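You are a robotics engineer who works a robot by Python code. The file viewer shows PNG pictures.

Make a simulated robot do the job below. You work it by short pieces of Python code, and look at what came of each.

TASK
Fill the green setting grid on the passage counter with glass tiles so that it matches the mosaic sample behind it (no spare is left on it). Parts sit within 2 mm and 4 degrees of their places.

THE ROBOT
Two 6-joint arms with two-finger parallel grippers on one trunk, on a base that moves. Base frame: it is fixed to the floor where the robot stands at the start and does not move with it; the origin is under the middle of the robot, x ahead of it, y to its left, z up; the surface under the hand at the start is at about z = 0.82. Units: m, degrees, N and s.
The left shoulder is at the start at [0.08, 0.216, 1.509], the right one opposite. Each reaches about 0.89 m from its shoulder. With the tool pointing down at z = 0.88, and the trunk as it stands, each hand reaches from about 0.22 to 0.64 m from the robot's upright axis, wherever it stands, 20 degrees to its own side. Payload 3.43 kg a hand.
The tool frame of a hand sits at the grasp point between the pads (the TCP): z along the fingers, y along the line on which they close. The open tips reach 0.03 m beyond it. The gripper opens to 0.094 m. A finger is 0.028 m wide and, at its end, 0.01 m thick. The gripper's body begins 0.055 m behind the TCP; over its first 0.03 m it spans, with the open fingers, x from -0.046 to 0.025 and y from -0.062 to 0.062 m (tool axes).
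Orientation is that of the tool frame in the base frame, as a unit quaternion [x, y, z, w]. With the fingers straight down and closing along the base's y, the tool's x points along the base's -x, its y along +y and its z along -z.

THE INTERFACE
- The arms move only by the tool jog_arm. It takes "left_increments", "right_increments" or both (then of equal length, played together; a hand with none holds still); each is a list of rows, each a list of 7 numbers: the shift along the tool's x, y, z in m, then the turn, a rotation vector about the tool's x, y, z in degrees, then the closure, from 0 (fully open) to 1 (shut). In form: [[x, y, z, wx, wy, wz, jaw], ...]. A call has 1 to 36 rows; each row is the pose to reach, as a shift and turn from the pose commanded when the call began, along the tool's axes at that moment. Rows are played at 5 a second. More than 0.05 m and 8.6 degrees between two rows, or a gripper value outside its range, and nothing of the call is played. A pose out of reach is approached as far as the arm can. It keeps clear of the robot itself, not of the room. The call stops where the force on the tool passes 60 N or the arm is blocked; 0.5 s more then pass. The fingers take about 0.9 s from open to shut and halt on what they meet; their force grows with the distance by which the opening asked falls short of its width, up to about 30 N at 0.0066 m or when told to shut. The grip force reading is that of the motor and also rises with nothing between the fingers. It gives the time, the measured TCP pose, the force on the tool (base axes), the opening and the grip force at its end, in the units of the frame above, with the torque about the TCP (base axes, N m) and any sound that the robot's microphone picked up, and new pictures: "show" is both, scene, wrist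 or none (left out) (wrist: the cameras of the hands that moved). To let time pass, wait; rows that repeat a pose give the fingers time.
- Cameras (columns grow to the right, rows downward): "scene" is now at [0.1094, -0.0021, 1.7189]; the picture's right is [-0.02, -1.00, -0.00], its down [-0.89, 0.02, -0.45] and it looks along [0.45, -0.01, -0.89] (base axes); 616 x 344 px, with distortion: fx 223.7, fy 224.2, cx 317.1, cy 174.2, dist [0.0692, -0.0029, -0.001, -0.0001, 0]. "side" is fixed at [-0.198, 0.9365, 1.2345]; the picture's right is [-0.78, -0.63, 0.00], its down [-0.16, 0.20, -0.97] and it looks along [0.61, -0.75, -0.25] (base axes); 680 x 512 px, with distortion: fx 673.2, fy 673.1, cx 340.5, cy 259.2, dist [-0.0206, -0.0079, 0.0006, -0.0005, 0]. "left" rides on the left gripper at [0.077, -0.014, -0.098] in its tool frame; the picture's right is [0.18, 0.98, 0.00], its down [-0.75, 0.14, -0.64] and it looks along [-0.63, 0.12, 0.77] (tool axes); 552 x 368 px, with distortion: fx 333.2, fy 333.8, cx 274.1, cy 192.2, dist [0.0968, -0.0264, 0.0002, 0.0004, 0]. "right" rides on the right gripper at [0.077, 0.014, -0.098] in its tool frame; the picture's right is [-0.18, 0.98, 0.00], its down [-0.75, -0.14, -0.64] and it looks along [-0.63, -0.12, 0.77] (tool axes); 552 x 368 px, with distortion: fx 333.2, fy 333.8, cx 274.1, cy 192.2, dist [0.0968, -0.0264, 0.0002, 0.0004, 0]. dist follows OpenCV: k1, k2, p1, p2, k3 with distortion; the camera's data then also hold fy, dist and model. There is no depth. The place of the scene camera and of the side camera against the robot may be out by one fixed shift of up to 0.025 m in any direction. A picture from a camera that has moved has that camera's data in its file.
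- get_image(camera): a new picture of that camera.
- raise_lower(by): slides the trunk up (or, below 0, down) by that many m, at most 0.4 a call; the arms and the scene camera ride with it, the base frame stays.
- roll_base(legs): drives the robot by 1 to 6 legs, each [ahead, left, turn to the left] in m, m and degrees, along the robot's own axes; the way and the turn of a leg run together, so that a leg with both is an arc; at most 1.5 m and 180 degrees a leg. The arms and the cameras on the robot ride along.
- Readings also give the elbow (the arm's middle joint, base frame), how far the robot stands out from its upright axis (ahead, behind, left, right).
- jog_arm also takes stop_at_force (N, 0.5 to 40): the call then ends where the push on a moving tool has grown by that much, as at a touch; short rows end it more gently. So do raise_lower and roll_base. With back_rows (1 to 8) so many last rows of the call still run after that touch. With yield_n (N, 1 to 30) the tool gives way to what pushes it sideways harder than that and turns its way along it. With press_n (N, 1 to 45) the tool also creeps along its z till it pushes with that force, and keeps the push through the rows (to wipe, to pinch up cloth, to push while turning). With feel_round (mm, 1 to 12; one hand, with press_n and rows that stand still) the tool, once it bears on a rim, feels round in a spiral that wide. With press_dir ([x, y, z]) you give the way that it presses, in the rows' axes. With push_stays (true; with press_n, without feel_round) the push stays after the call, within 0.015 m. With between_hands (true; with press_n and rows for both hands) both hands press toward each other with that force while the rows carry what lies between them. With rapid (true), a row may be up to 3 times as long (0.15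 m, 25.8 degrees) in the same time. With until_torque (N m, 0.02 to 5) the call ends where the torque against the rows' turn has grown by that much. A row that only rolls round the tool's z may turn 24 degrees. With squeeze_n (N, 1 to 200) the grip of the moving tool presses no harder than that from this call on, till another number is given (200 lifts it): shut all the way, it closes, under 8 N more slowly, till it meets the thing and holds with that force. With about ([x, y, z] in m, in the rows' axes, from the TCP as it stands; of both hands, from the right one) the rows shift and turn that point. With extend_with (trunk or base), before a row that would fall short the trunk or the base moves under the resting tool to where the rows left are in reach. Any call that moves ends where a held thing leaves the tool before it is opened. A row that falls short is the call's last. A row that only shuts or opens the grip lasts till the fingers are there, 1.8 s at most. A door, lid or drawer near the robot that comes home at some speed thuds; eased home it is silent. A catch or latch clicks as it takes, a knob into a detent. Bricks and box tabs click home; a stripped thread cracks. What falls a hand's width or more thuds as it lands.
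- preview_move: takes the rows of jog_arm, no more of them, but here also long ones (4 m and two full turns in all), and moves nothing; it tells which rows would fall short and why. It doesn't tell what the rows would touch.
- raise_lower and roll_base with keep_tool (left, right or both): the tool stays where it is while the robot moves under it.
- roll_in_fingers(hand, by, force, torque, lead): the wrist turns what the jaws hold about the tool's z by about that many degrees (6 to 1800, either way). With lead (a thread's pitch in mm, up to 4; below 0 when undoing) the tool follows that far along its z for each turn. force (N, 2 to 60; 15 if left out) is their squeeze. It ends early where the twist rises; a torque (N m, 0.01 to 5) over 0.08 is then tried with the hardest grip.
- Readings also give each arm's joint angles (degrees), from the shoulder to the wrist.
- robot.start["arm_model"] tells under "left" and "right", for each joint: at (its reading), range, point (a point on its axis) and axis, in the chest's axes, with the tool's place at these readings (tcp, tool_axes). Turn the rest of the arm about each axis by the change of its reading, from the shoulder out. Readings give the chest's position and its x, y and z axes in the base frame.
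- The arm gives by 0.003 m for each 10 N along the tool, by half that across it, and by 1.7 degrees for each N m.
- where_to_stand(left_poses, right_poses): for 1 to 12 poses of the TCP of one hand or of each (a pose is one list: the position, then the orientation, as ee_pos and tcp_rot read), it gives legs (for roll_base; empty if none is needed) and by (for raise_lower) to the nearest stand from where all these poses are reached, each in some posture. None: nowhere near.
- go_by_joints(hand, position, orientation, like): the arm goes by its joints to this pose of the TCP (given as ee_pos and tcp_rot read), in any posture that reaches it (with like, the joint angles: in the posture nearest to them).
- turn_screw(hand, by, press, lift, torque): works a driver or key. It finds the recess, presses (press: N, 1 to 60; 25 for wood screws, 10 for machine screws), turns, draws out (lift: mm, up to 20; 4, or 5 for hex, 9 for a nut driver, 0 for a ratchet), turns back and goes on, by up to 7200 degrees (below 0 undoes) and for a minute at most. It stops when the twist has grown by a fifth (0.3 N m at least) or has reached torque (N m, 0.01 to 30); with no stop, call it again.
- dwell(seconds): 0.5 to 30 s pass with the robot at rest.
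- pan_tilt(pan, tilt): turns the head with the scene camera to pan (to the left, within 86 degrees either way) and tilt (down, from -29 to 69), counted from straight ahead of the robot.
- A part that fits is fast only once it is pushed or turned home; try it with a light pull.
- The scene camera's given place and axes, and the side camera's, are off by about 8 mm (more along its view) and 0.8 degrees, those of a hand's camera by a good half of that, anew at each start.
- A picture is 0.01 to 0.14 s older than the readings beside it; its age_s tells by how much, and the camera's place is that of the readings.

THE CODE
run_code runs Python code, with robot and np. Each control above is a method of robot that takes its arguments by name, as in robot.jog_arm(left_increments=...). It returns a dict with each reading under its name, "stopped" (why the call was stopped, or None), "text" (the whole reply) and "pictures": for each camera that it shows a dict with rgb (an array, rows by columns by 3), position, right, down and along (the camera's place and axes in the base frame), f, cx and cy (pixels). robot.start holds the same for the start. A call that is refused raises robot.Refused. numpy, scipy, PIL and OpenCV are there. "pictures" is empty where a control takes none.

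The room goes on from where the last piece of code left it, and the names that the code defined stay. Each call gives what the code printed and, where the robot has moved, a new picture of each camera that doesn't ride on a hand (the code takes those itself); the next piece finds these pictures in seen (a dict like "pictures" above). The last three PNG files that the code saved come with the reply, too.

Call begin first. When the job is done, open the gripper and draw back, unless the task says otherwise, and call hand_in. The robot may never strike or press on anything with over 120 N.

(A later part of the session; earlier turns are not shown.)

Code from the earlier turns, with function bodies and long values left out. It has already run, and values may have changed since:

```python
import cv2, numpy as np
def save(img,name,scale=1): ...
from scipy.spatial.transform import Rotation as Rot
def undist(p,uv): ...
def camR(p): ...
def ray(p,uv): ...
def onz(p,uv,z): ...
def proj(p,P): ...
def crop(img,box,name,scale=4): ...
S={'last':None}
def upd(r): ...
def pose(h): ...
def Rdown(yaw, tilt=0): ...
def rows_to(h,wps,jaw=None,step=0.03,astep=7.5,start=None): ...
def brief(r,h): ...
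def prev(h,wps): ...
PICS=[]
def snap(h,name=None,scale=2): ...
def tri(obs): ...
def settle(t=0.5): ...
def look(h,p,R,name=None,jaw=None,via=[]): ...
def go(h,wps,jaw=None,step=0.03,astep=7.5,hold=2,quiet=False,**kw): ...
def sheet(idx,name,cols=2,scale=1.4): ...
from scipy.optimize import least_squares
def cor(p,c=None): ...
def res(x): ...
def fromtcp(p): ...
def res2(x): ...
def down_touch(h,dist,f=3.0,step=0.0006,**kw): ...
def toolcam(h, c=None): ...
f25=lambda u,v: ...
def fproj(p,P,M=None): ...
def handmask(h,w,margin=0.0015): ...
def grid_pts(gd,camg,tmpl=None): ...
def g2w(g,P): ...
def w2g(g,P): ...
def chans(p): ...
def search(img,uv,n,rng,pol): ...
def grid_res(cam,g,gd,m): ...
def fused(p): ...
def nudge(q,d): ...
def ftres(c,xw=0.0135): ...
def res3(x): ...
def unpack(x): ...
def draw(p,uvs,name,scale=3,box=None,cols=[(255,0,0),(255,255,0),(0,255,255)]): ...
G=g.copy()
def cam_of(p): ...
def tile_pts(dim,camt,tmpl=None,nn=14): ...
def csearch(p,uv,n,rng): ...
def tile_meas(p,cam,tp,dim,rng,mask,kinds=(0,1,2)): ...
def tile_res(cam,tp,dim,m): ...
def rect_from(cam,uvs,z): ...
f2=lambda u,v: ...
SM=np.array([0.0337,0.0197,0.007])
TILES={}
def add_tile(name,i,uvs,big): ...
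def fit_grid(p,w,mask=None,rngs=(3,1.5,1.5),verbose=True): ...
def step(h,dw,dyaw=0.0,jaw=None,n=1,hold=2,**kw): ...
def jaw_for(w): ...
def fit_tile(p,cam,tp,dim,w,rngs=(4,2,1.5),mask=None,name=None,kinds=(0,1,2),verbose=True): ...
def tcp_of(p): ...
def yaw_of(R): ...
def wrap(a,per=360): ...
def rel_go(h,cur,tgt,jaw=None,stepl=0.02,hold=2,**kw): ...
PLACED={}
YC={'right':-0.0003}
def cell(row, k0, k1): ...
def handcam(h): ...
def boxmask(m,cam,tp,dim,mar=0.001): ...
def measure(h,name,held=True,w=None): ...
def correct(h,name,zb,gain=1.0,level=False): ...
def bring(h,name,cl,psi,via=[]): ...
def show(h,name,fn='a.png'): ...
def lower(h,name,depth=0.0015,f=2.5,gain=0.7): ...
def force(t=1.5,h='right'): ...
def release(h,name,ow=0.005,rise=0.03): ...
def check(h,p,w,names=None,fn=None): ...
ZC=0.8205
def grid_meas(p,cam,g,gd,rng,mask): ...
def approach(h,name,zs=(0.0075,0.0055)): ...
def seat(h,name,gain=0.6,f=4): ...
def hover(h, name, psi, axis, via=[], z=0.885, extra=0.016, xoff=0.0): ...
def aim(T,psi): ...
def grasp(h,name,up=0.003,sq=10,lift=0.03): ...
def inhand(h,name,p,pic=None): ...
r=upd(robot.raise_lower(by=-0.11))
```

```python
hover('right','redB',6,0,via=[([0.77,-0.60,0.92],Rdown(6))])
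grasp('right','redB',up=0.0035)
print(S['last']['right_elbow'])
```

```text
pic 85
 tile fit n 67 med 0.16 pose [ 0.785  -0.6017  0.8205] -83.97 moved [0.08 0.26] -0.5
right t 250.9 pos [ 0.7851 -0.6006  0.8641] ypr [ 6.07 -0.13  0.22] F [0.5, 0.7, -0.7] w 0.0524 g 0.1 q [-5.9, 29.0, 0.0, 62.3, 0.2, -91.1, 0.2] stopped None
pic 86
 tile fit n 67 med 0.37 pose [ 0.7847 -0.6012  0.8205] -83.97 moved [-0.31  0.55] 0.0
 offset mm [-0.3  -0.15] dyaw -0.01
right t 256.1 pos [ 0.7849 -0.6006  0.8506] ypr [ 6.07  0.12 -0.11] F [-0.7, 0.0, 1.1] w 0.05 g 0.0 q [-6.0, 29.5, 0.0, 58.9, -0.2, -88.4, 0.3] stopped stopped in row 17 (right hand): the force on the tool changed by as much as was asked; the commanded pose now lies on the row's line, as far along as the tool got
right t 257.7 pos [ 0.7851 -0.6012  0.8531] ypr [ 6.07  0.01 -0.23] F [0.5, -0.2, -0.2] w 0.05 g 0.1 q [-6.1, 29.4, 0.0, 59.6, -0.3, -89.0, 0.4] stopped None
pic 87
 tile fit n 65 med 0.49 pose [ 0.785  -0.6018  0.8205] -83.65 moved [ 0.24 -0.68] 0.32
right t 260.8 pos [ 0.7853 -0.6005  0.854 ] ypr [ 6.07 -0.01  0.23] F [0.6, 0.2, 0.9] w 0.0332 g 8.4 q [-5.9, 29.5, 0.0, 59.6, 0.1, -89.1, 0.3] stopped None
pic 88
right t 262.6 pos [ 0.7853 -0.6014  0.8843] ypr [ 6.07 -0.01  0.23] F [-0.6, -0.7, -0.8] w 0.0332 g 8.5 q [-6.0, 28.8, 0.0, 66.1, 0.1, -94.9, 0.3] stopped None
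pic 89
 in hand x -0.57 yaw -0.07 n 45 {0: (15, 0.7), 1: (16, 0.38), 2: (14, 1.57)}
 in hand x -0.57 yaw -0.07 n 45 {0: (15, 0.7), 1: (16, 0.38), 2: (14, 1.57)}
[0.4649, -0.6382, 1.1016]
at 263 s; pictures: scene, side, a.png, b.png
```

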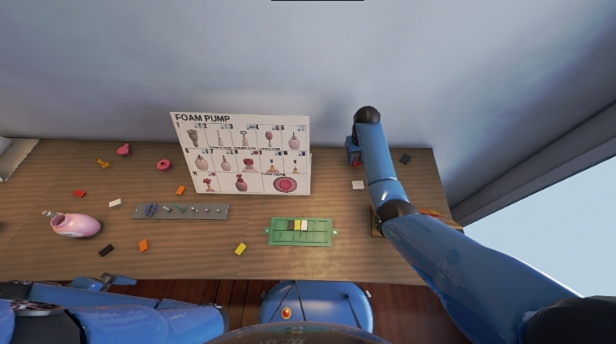

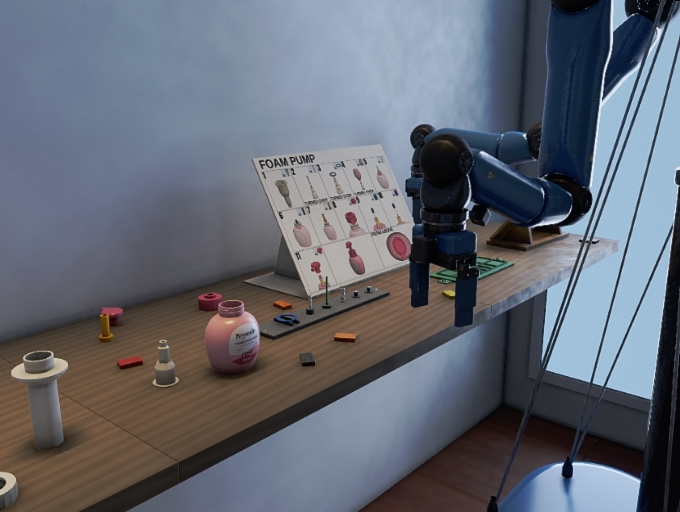

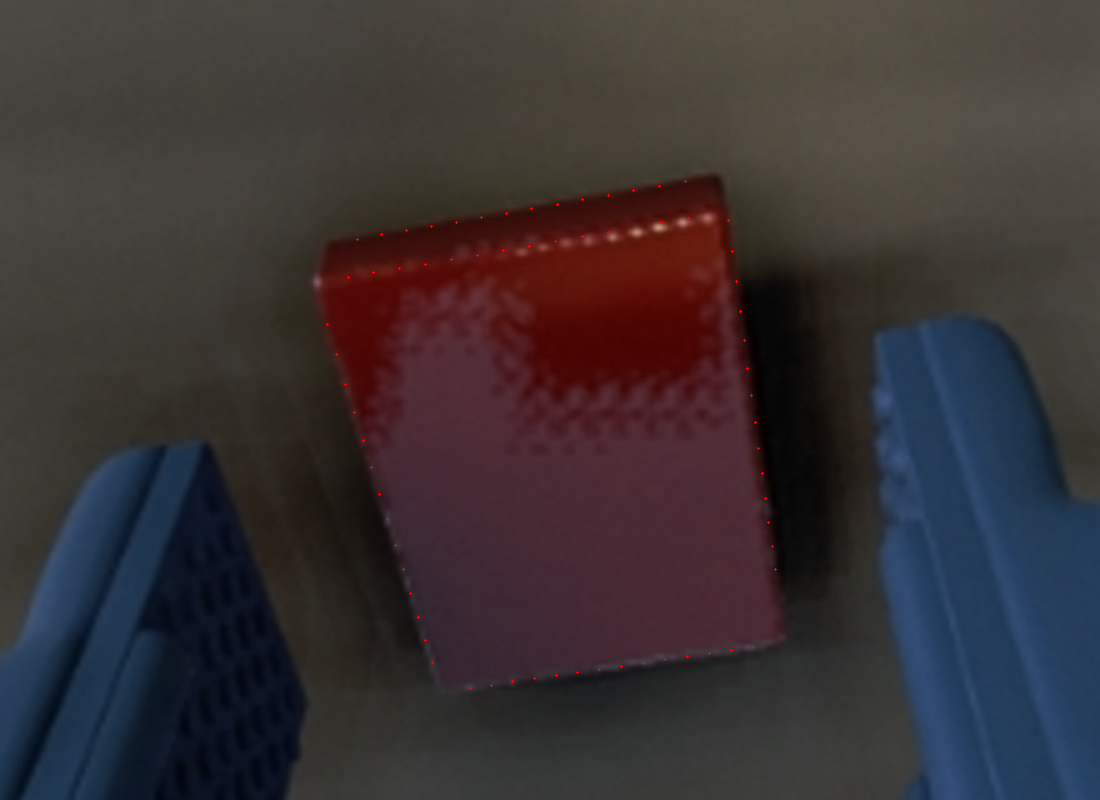

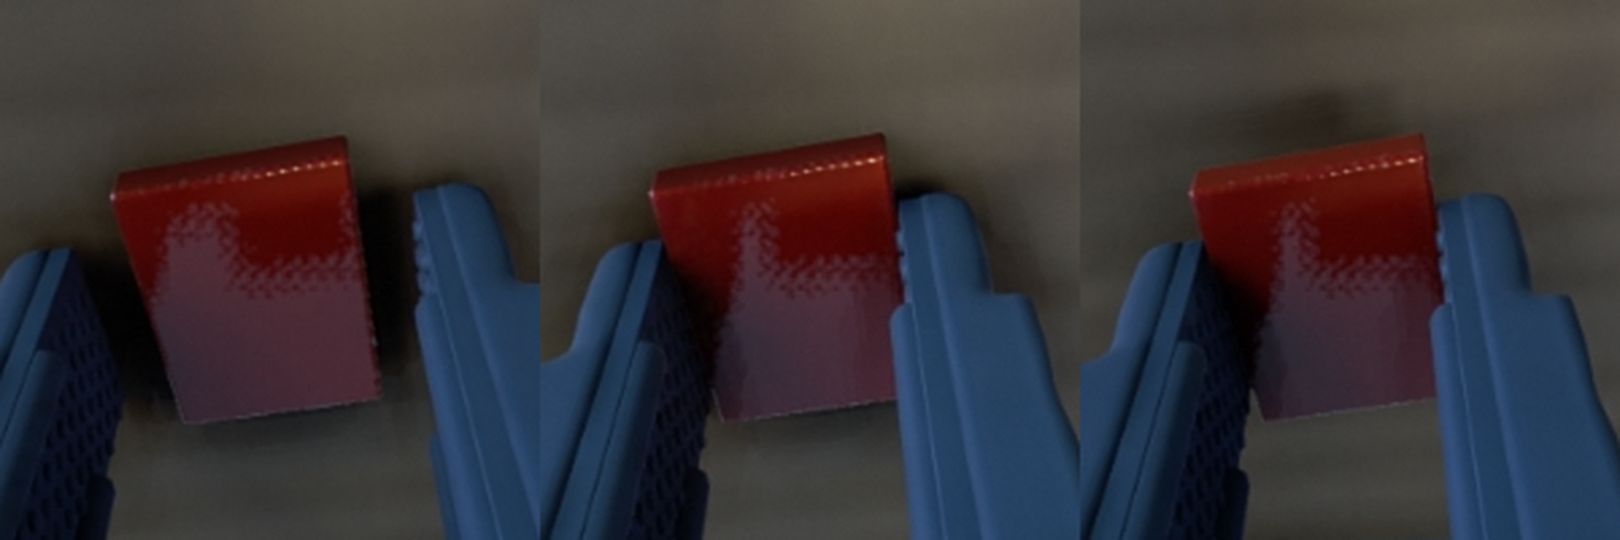

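```python
go('right',[([0.77,-0.595,0.905],Rdown(5)),([0.62,-0.53,0.905],Rdown(-15))],quiet=True,step=0.025)
bring('right','redB',(1,6,8),-90,via=[([0.56,-0.45,0.905],Rdown(-50))])
approach('right','redB')
seat('right','redB');
```

```text
in hand x -0.57 yaw -0.07 n 45 {0: (15, 0.7), 1: (16, 0.38), 2: (14, 1.57)}
right t 269.4 pos [ 0.5367 -0.3297  0.8754] ypr [-91.13   0.41   0.24] F [-0.3, -0.5, -0.3] w 0.0332 g 8.3 q [-49.7, 11.8, 0.0, 90.3, 0.1, -101.6, 141.4] stopped None
pic 90
 in hand x -0.66 yaw -0.34 n 45 {0: (15, 0.98), 1: (16, 0.51), 2: (14, 0.58)}
pic 91
 err mm [ 1.00e-02 -1.89e+00  1.65e+01] yaw 0.05 tilt [0.49 0.16] grid n 98 med 0.22 d [ 0.2  0.1 -0.5]
pic 92
 err mm [ 0.11  0.06 10.39] yaw 0.00 tilt [-0.06 -0.36] grid n 89 med 0.28 d [ 0.   0.2 -0.5]
pic 93
 err mm [-0.62  0.31  6.65] yaw 0.01 tilt [ 0.01 -0.33] grid n 79 med 0.32 d [ 0.2  0.2 -0.3]
pic 94
 err mm [-0.47  0.43  5.38] yaw -0.02 tilt [-0.02 -0.3 ] grid n 78 med 0.33 d [ 0.1 -0.3 -0.7]
right t 275.4 pos [ 0.5392 -0.3274  0.8643] ypr [-91.13  -0.    -0.32] F [0.2, 0.3, 0.8] w 0.0332 g 8.4 q [-49.7, 12.4, 0.0, 87.1, 0.2, -99.8, 141.4] stopped stopped in row 10 (right hand): the force on the tool changed by as much as was asked; the commanded pose now lies on the row's line, as far along as the tool got
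right t 276.0 pos [ 0.5382 -0.3282  0.8635] ypr [-91.13  -0.    -0.32] F [0.1, 0.0, 0.7] w 0.0332 g 7.8 q [-49.6, 12.3, 0.0, 87.3, 0.2, -99.8, 141.3] stopped None
pic 95
 err mm [ 1.17 -0.78  3.87] yaw 0.00 tilt [ 0.02 -0.34] grid n 75 med 0.37 d [ 0.1 -0.1 -0.6]
 F [-0.1, 0.7, 0.6] T [0.04, -0.03, -0.01] w 0.0332
at 277 s; pictures: scene, side, a.png
```

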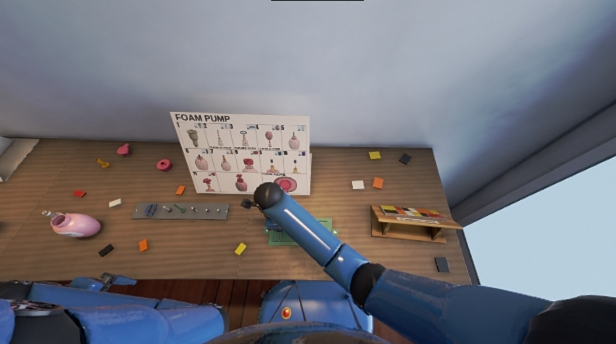

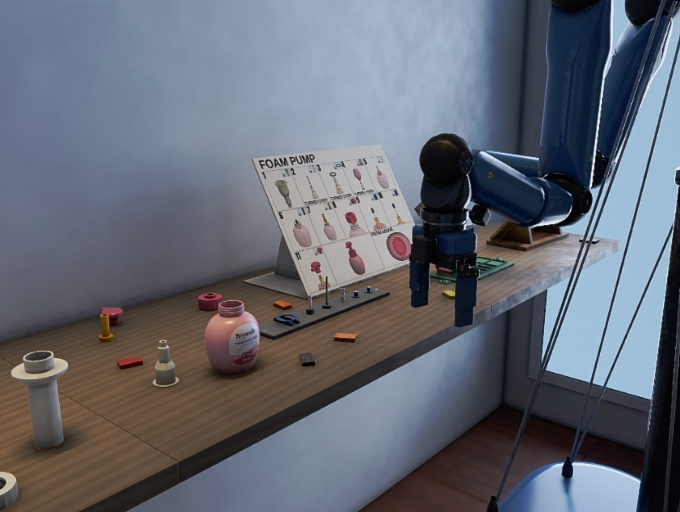

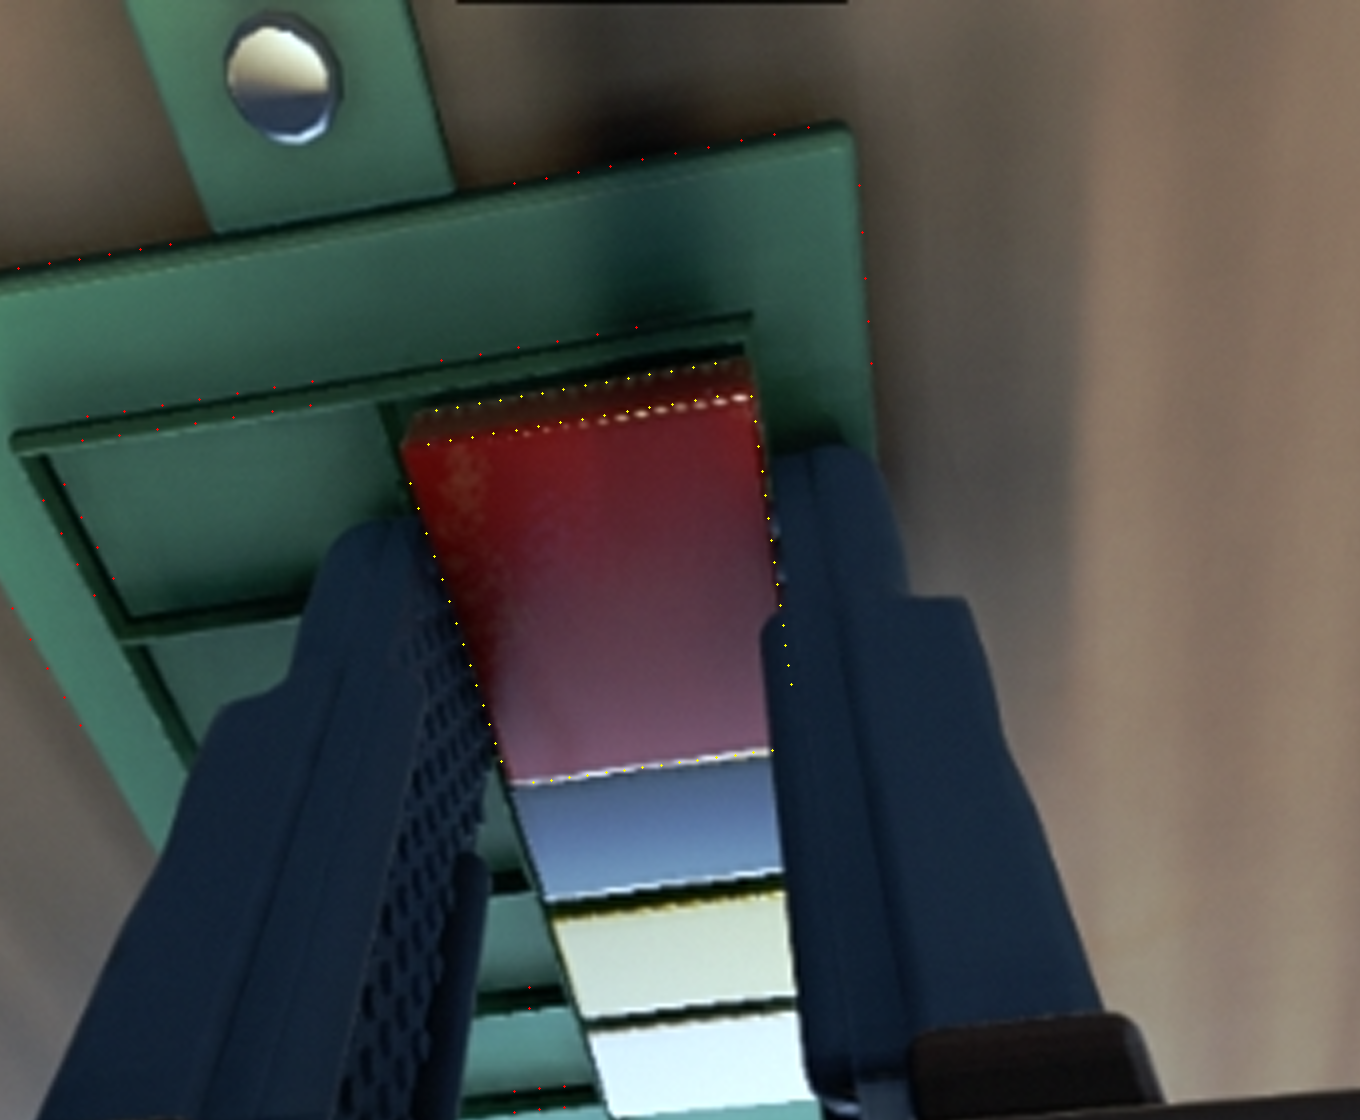

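```python
def retry(h,name,gain=0.6,lift=0.0012):
    e=TILES[name]['m']['e']; d=Rot.from_euler('z',G[3]).apply([-e[0]*gain,-e[1]*gain,0])
    step(h,np.array([0,0,lift+0.001]),n=1,hold=0); step(h,d-[0,0,0.001],n=1,hold=1); settle(); m=measure(h,name)
    return m
retry('right','redB')
lower('right','redB',depth=0.001,f=4,gain=0); force(1.0); show('right','redB')
```

```text
pic 96
 err mm [0.27 0.21 4.61] yaw -0.04 tilt [-0.01 -0.28] grid n 76 med 0.36 d [ 0.4  0.4 -1.1]
right t 281.2 pos [ 0.5367 -0.3268  0.861 ] ypr [-9.13e+01 -8.00e-02 -2.40e-01] F [0.2, -0.2, -0.2] w 0.0332 g 8.8 q [-49.9, 12.3, 0.0, 86.7, 0.2, -99.2, 141.5] stopped stopped in row 11 (right hand): the force on the tool changed by as much as was asked; the commanded pose now lies on the row's line, as far along as the tool got
right t 281.7 pos [ 0.5367 -0.3268  0.861 ] ypr [-9.13e+01 -8.00e-02 -2.40e-01] F [0.1, -0.6, 0.9] w 0.0332 g 8.4 q [-49.9, 12.3, 0.0, 86.7, 0.2, -99.2, 141.5] stopped None
pic 97
 err mm [-0.24 -0.3   0.33] yaw -0.07 tilt [-0.05 -0.27] grid n 69 med 0.37 d [-0.3 -0.7 -1.2]
 F [-0.4, -1.1, 0.2] T [-0.02, -0.02, -0.02] w 0.0332
at 283 s; pictures: scene, side, a.png
```

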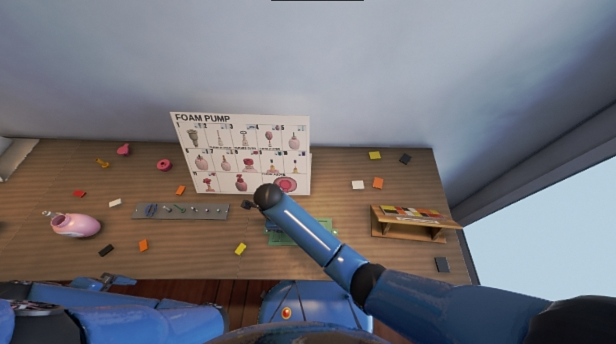

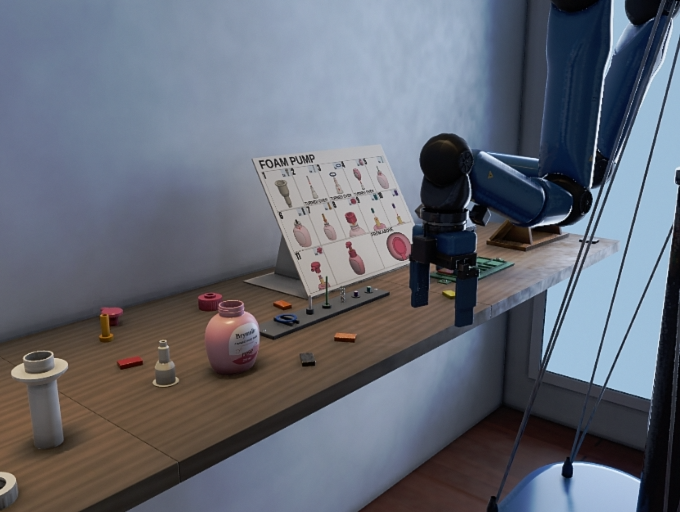

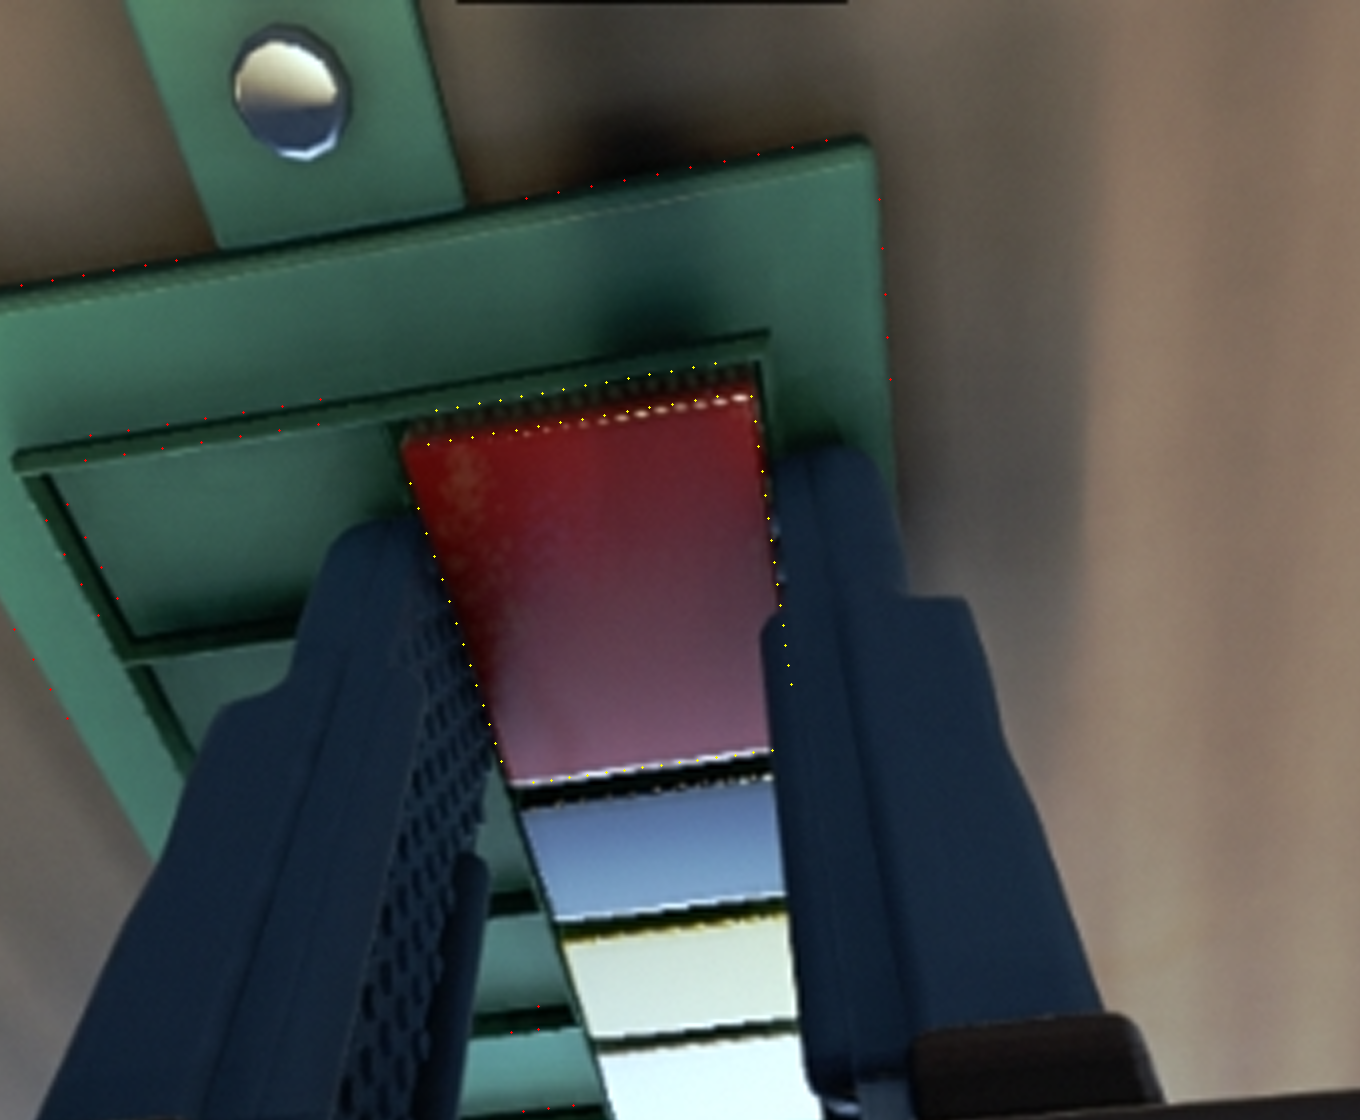

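```python
release('right','redB')
import shutil; shutil.copy('c.png','c2.png')
r=upd(robot.raise_lower(by=0.11)); brief(r,'right')
go('right',[([0.56,-0.45,0.98],Rdown(-50)),([0.63,-0.54,0.97],Rdown(-5)),([0.70,-0.66,0.95],Rdown(60))],quiet=True)
hover('right','orangeB',71,1)
grasp('right','orangeB',up=0.0035)
shutil.copy('c2.png','c.png')
```

```text
right t 285.2 pos [ 0.5369 -0.3261  0.8594] ypr [-9.13e+01 -8.00e-02 -2.40e-01] F [-1.3, 0.3, 0.3] w 0.0384 g 0.1 q [-49.8, 12.3, 0.0, 86.7, 0.2, -99.3, 141.5] stopped None
pic 98
right t 287.8 pos [ 0.5373 -0.3279  0.8899] ypr [-91.13  -0.17  -0.32] F [0.2, 0.3, -0.5] w 0.0704 g 0.0 q [-49.8, 12.8, 0.0, 91.5, 0.2, -104.6, 141.5] stopped None
pic 99
 grid fit n 212 med 0.1 d [ 0.24 -0.07 -0.18] [ 0.04 -0.   -0.03] tcp [ 537.51 -327.97  890.04] [-91.16  -0.14  -0.3 ]
  redB       du -1.02 dv -0.29 mm, yaw -0.41  n 41 med 0.45
right t 289.6 pos [ 0.537  -0.3274  0.9999] ypr [-91.13  -0.17  -0.32] F [0.1, -0.3, 0.6] w 0.0704 g 0.0 q [-49.8, 12.8, 0.0, 91.4, 0.2, -104.5, 141.5] stopped None
pic 100
 tile fit n 69 med 0.37 pose [ 0.7034 -0.6867  0.8205] 70.72 moved [-1.43  0.16] -0.29
right t 297.9 pos [ 0.7036 -0.6851  0.8672] ypr [70.78 -0.19 -0.13] F [0.1, 0.5, -0.2] w 0.0617 g 0.0 q [3.6, 16.6, 0.0, 61.7, 0.2, -78.1, -74.0] stopped None
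pic 101
 tile fit n 51 med 0.19 pose [ 0.7038 -0.6867  0.8205] 70.61 moved [0.42 0.03] -0.11
 offset mm [ 0.12 -1.64] dyaw -0.14
right t 302.6 pos [ 0.7043 -0.6865  0.85  ] ypr [ 7.03e+01  1.60e-01 -3.00e-02] F [-0.1, -0.6, 0.2] w 0.0592 g 0.1 q [3.8, 18.0, 0.0, 56.6, -0.2, -74.6, -73.7] stopped stopped in row 16 (right hand): the force on the tool changed by as much as was asked; the commanded pose now lies on the row's line, as far along as the tool got
right t 304.3 pos [ 0.7027 -0.6865  0.8526] ypr [70.3   0.13 -0.19] F [0.3, 0.2, 0.1] w 0.0592 g 0.0 q [3.7, 17.6, 0.0, 57.8, -0.2, -75.2, -73.6] stopped None
pic 102
 tile fit n 67 med 0.6 pose [ 0.7033 -0.6866  0.8205] 70.58 moved [-0.48  0.05] -0.03
right t 307.6 pos [ 0.7036 -0.6857  0.8548] ypr [ 7.03e+01  1.60e-01 -3.00e-02] F [-0.4, -0.2, 0.1] w 0.0424 g 9.5 q [3.7, 17.5, 0.0, 58.0, -0.2, -75.5, -73.5] stopped None
pic 103
right t 309.5 pos [ 0.7034 -0.6869  0.883 ] ypr [ 7.03e+01  1.60e-01 -3.00e-02] F [0.0, -0.8, -0.1] w 0.0424 g 8.5 q [3.8, 15.5, 0.0, 66.4, -0.2, -81.9, -73.6] stopped None
pic 104
 in hand x 0.87 yaw -0.10 n 42 {0: (14, 0.34), 1: (14, 0.67), 2: (14, 1.45)}
 in hand x 0.87 yaw -0.10 n 42 {0: (14, 0.34), 1: (14, 0.67), 2: (14, 1.44)}
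at 310 s; pictures: scene, side, a.png, b.png, c.png
```

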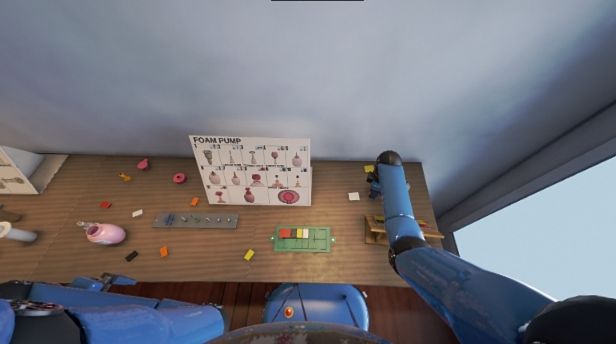

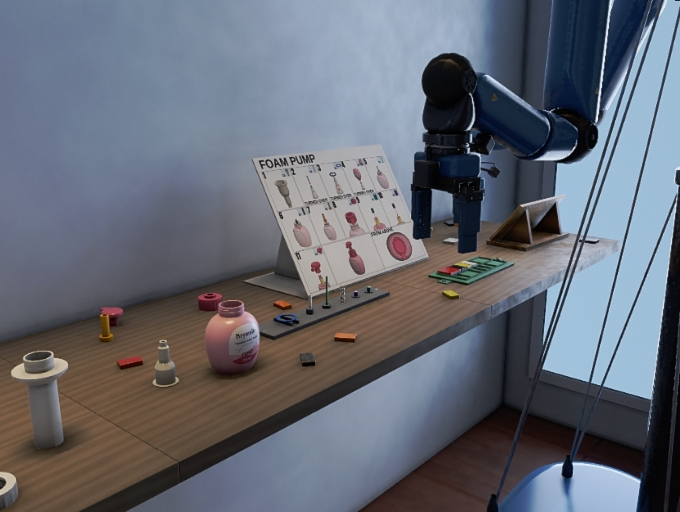

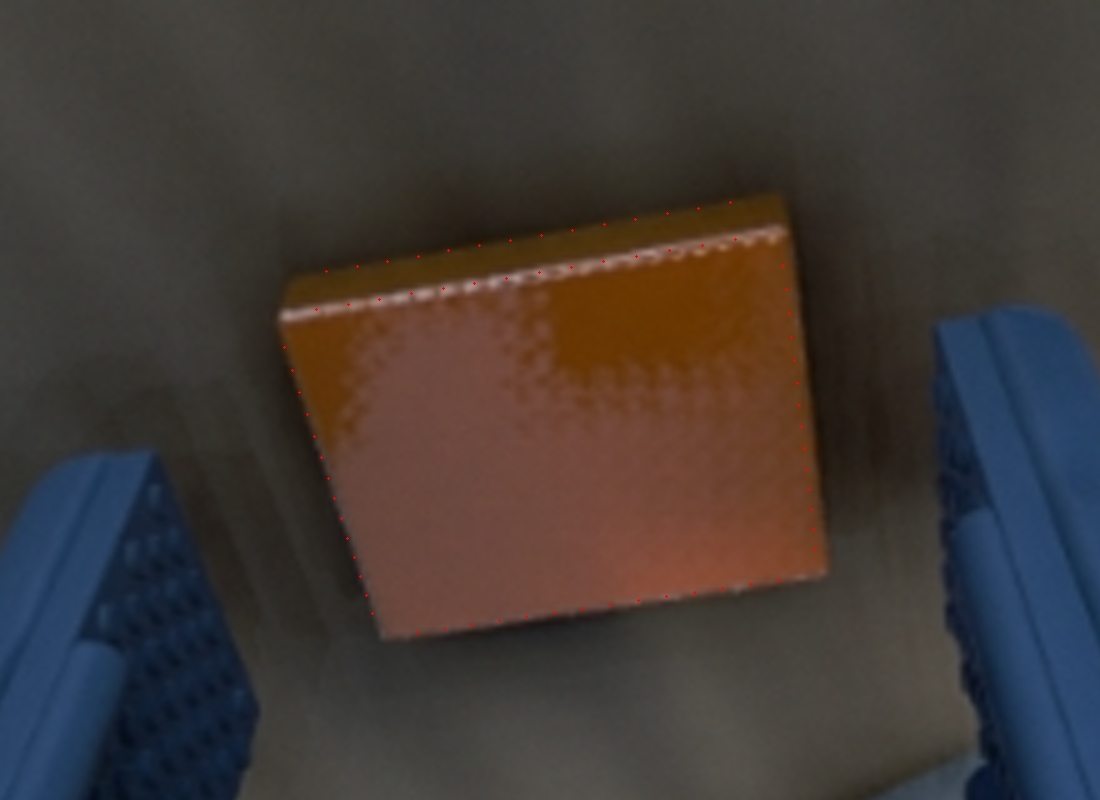

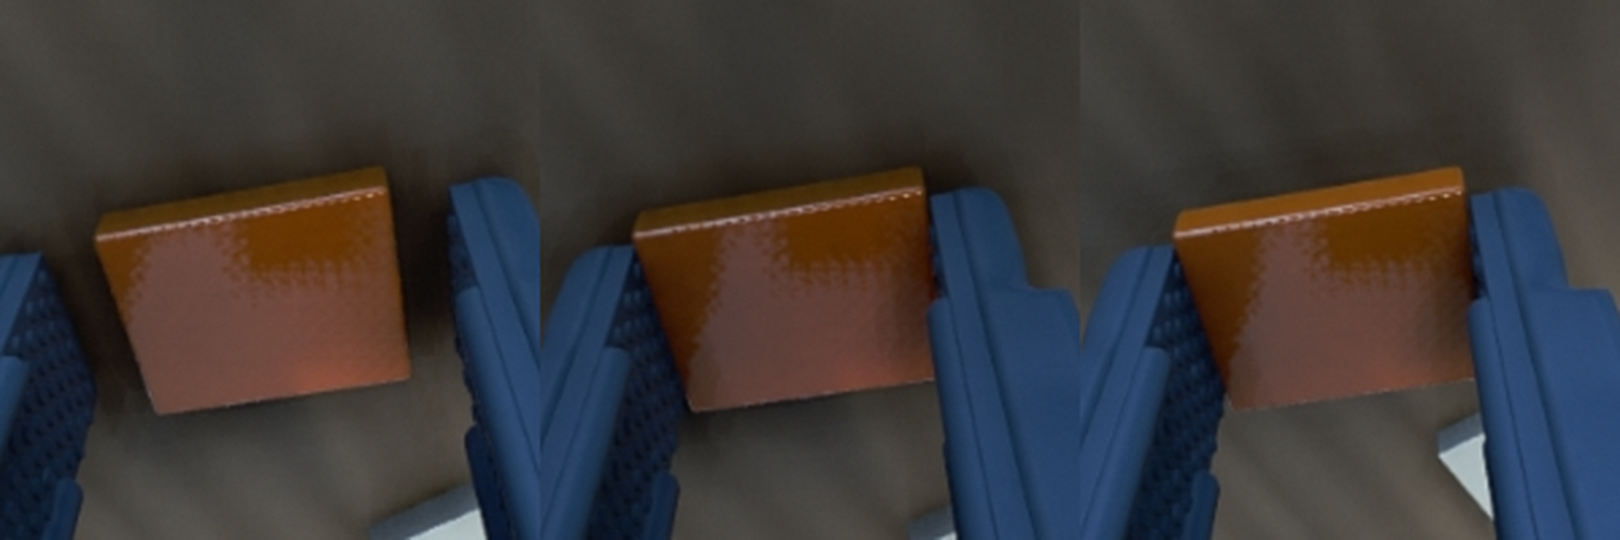

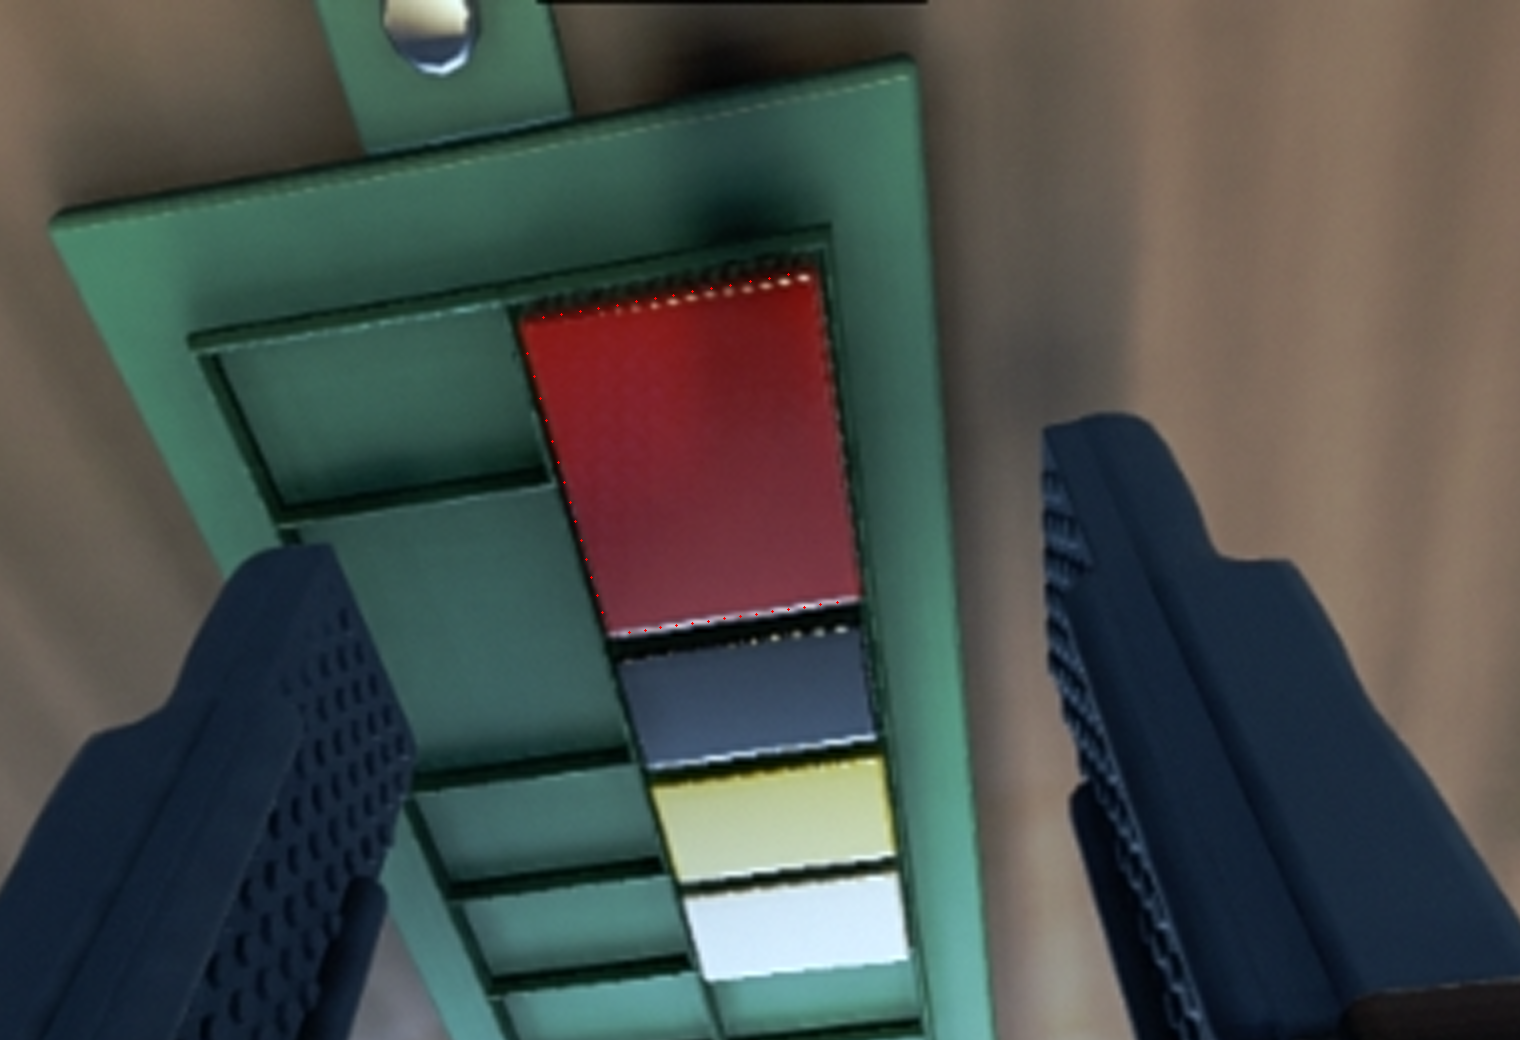

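```python
def seat(h,name,zok=0.0016,tries=4,f=4):
    T=TILES[name]
    for k in range(tries):
        if np.abs(T['m']['e'][:2]).max()>0.0008: retry(h,name,lift=0.0005 if k==0 else 0.0012)
        m=lower(h,name,depth=0.001,f=f,gain=0)
        if m['e'][2]<zok: break
        retry(h,name)
    force(1.0,h); show(h,name); return T['m']['e'][2]<zok
go('right',[([0.70,-0.67,0.91],Rdown(65)),([0.68,-0.57,0.91],Rdown(30)),([0.60,-0.50,0.91],Rdown(0))],quiet=True,step=0.025)
bring('right','orangeB',(-1,5,7),0)
approach('right','orangeB')
print(seat('right','orangeB'))
```

```text
in hand x 0.87 yaw -0.10 n 42 {0: (14, 0.34), 1: (14, 0.67), 2: (14, 1.44)}
right t 316.6 pos [ 0.499  -0.3482  0.874 ] ypr [-1.49  0.11 -0.23] F [0.0, -1.0, 0.3] w 0.0424 g 8.9 q [-52.3, 7.4, 0.0, 75.9, -0.1, -83.6, 54.2] stopped None
pic 105
 in hand x 0.82 yaw -0.19 n 42 {0: (14, 0.69), 1: (14, 0.61), 2: (14, 1.47)}
pic 106
 err mm [ 1.93  0.81 15.15] yaw -0.30 tilt [ 0.04 -0.24] grid n 189 med 0.17 d [-0.1  0.1 -0.1]
pic 107
 err mm [-0.6   0.17  9.49] yaw -0.34 tilt [0.05 0.2 ] grid n 180 med 0.18 d [-0.5  0.1 -0.4]
pic 108
 err mm [-0.46  0.36  7.25] yaw 0.17 tilt [-0.    0.23] grid n 176 med 0.17 d [-0.1 -0.3 -0.6]
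pic 109
 err mm [-0.35  0.46  5.97] yaw 0.18 tilt [0.05 0.25] grid n 176 med 0.17 d [-0.3  0.1 -1.2]
right t 323.5 pos [ 0.4992 -0.349   0.8605] ypr [-1.03  0.    0.23] F [0.1, 0.4, 1.0] w 0.0424 g 8.8 q [-52.2, 7.5, 0.0, 73.0, 0.2, -80.5, 53.7] stopped stopped in row 14 (right hand): the force on the tool changed by as much as was asked; the commanded pose now lies on the row's line, as far along as the tool got
right t 324.0 pos [ 0.4992 -0.349   0.8605] ypr [-1.03  0.    0.23] F [-0.3, 0.0, 0.1] w 0.0424 g 9.4 q [-52.2, 7.5, 0.0, 73.0, 0.2, -80.5, 53.7] stopped None
pic 110
 err mm [ 0.37 -0.11  0.31] yaw 0.17 tilt [-0.01  0.19] grid n 156 med 0.14 d [-0.8  0.4 -0.4]
 F [0.3, -0.6, 0.3] T [-0.04, -0.01, 0.01] w 0.0424
True
at 325 s; pictures: scene, side, a.png
```

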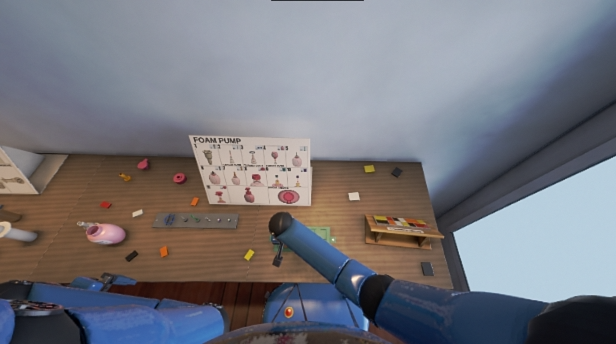

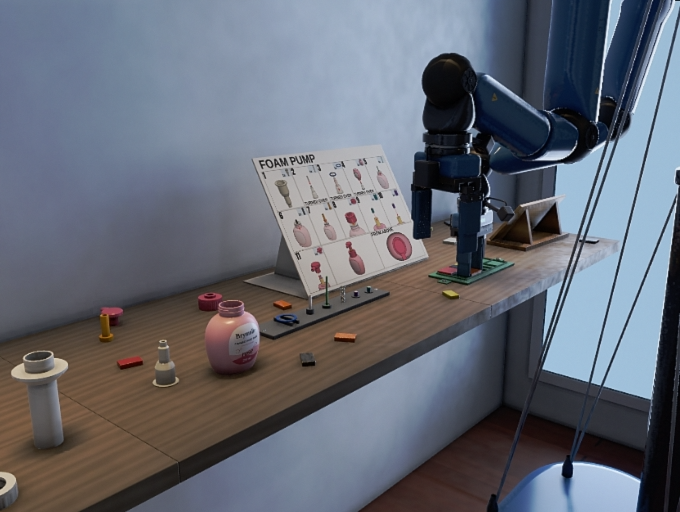

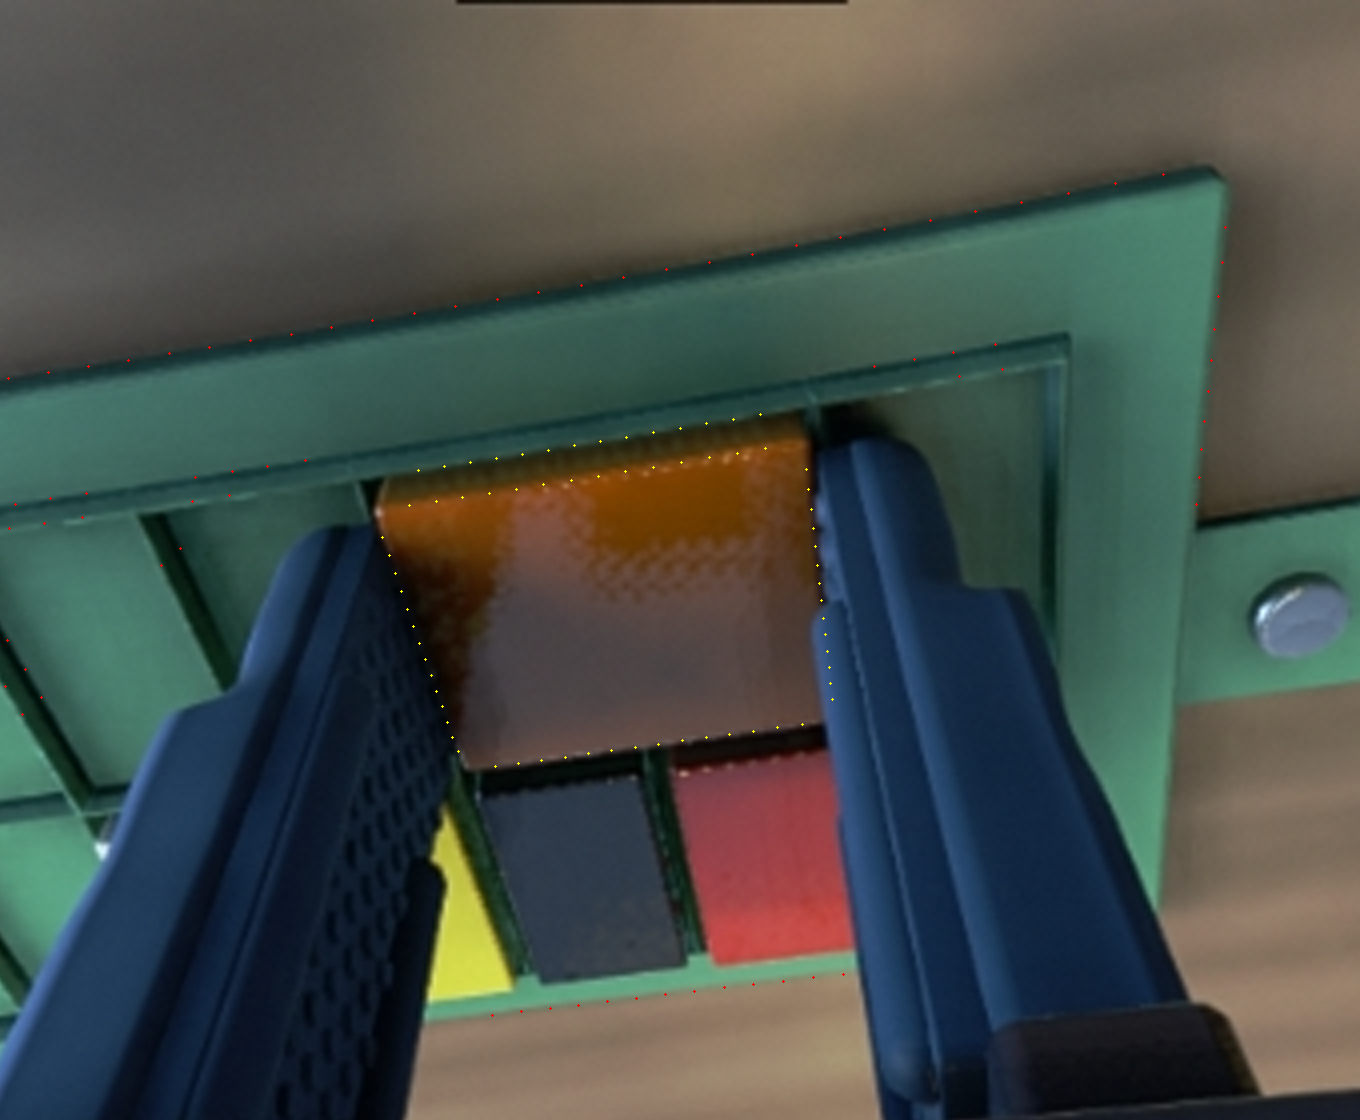

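```python
release('right','orangeB')
def top_touch(h,name,psi=0,f=3,off=(0,0)):
    c=PLACED[name]['tp'][:3]+[off[0],off[1],0]
    go(h,[([c[0],c[1],0.88],Rdown(psi+np.degrees(G[3])))],jaw=0.97,quiet=True,hold=4)
    go(h,[([c[0],c[1],0.868],Rdown(psi+np.degrees(G[3])))],quiet=True); settle()
    r=step(h,np.array([0,0,-0.009]),n=18,hold=0,stop_at_force=f); brief(r,h); force(1.0)
    p=snap(h); mk=handmask(h,0.003,0.003)
    for n_,Q in PLACED.items(): boxmask(mk,cam_of(p),Q['tp'],Q['dim'],0.0008)
    cam,t,M,m=fit_grid(p,0.003,mask=mk); print(' top at %.2f mm'%((t[2]-0.03-G[2])*1000))
    step(h,np.array([0,0,0.02]),n=2,hold=1)
top_touch('right','orangeB')
go('right',[([0.48,-0.30,0.92],Rdown(0))],jaw=0.0,quiet=True)
look('right',[0.455,-0.20,0.92],Rdown(10),'a.png')
```

```text
right t 327.6 pos [ 0.4991 -0.3494  0.861 ] ypr [-1.03  0.    0.23] F [0.3, 0.3, -0.2] w 0.0474 g 0.0 q [-52.1, 7.4, 0.0, 73.3, 0.2, -80.5, 53.6] stopped None
pic 111
right t 330.1 pos [ 0.4984 -0.3497  0.8913] ypr [-1.03  0.    0.23] F [-0.1, 0.0, 0.5] w 0.0705 g 0.1 q [-52.1, 6.2, 0.0, 80.3, 0.2, -86.4, 53.6] stopped None
pic 112
 grid fit n 177 med 0.2 d [-0.21 -0.57 -0.48] [ 0.06 -0.06 -0.  ] tcp [ 498.48 -349.68  890.61] [-1.02 -0.01  0.24]
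  orangeB    du -0.10 dv -0.35 mm, yaw 0.40  n 54 med 0.60
right t 336.3 pos [ 0.4994 -0.349   0.8641] ypr [-1.15 -0.11  0.12] F [-0.3, -0.5, 1.1] w 0.0033 g 0.1 q [-52.2, 7.4, 0.0, 73.9, 0.0, -81.2, 53.7] stopped stopped in row 12 (right hand): the force on the tool changed by as much as was asked; the commanded pose now lies on the row's line, as far along as the tool got
 F [0.3, 0.4, 1.9] T [0.01, -0.02, 0.01] w 0.0033
pic 113
 grid fit n 235 med 0.15 d [-0.22 -0.19 -0.58] [-0.02 -0.01  0.04] tcp [ 499.56 -349.05  863.48] [-1.12 -0.1   0.04]
 top at 7.59 mm
Traceback (most recent call last):
  File "code44", line 13, in <module>
    go('right',[([0.48,-0.30,0.92],Rdown(0))],jaw=0.0,quiet=True)
    ~~^^^^^^^^^^^^^^^^^^^^^^^^^^^^^^^^^^^^^^^^^^^^^^^^^^^^^^^^^^^
  File "code10", line 17, in go
    raise RuntimeError('SHORT %.4f %s'%(err,msg))
RuntimeError: SHORT 0.0158 ["right hand out of reach, approached as far as the arm can: row 3 (row 3: the arm would meet the robot's body; short by 0.016 m and 0.0 degrees)"]
at 340 s; pictures: scene, side, b.png, c.png
```

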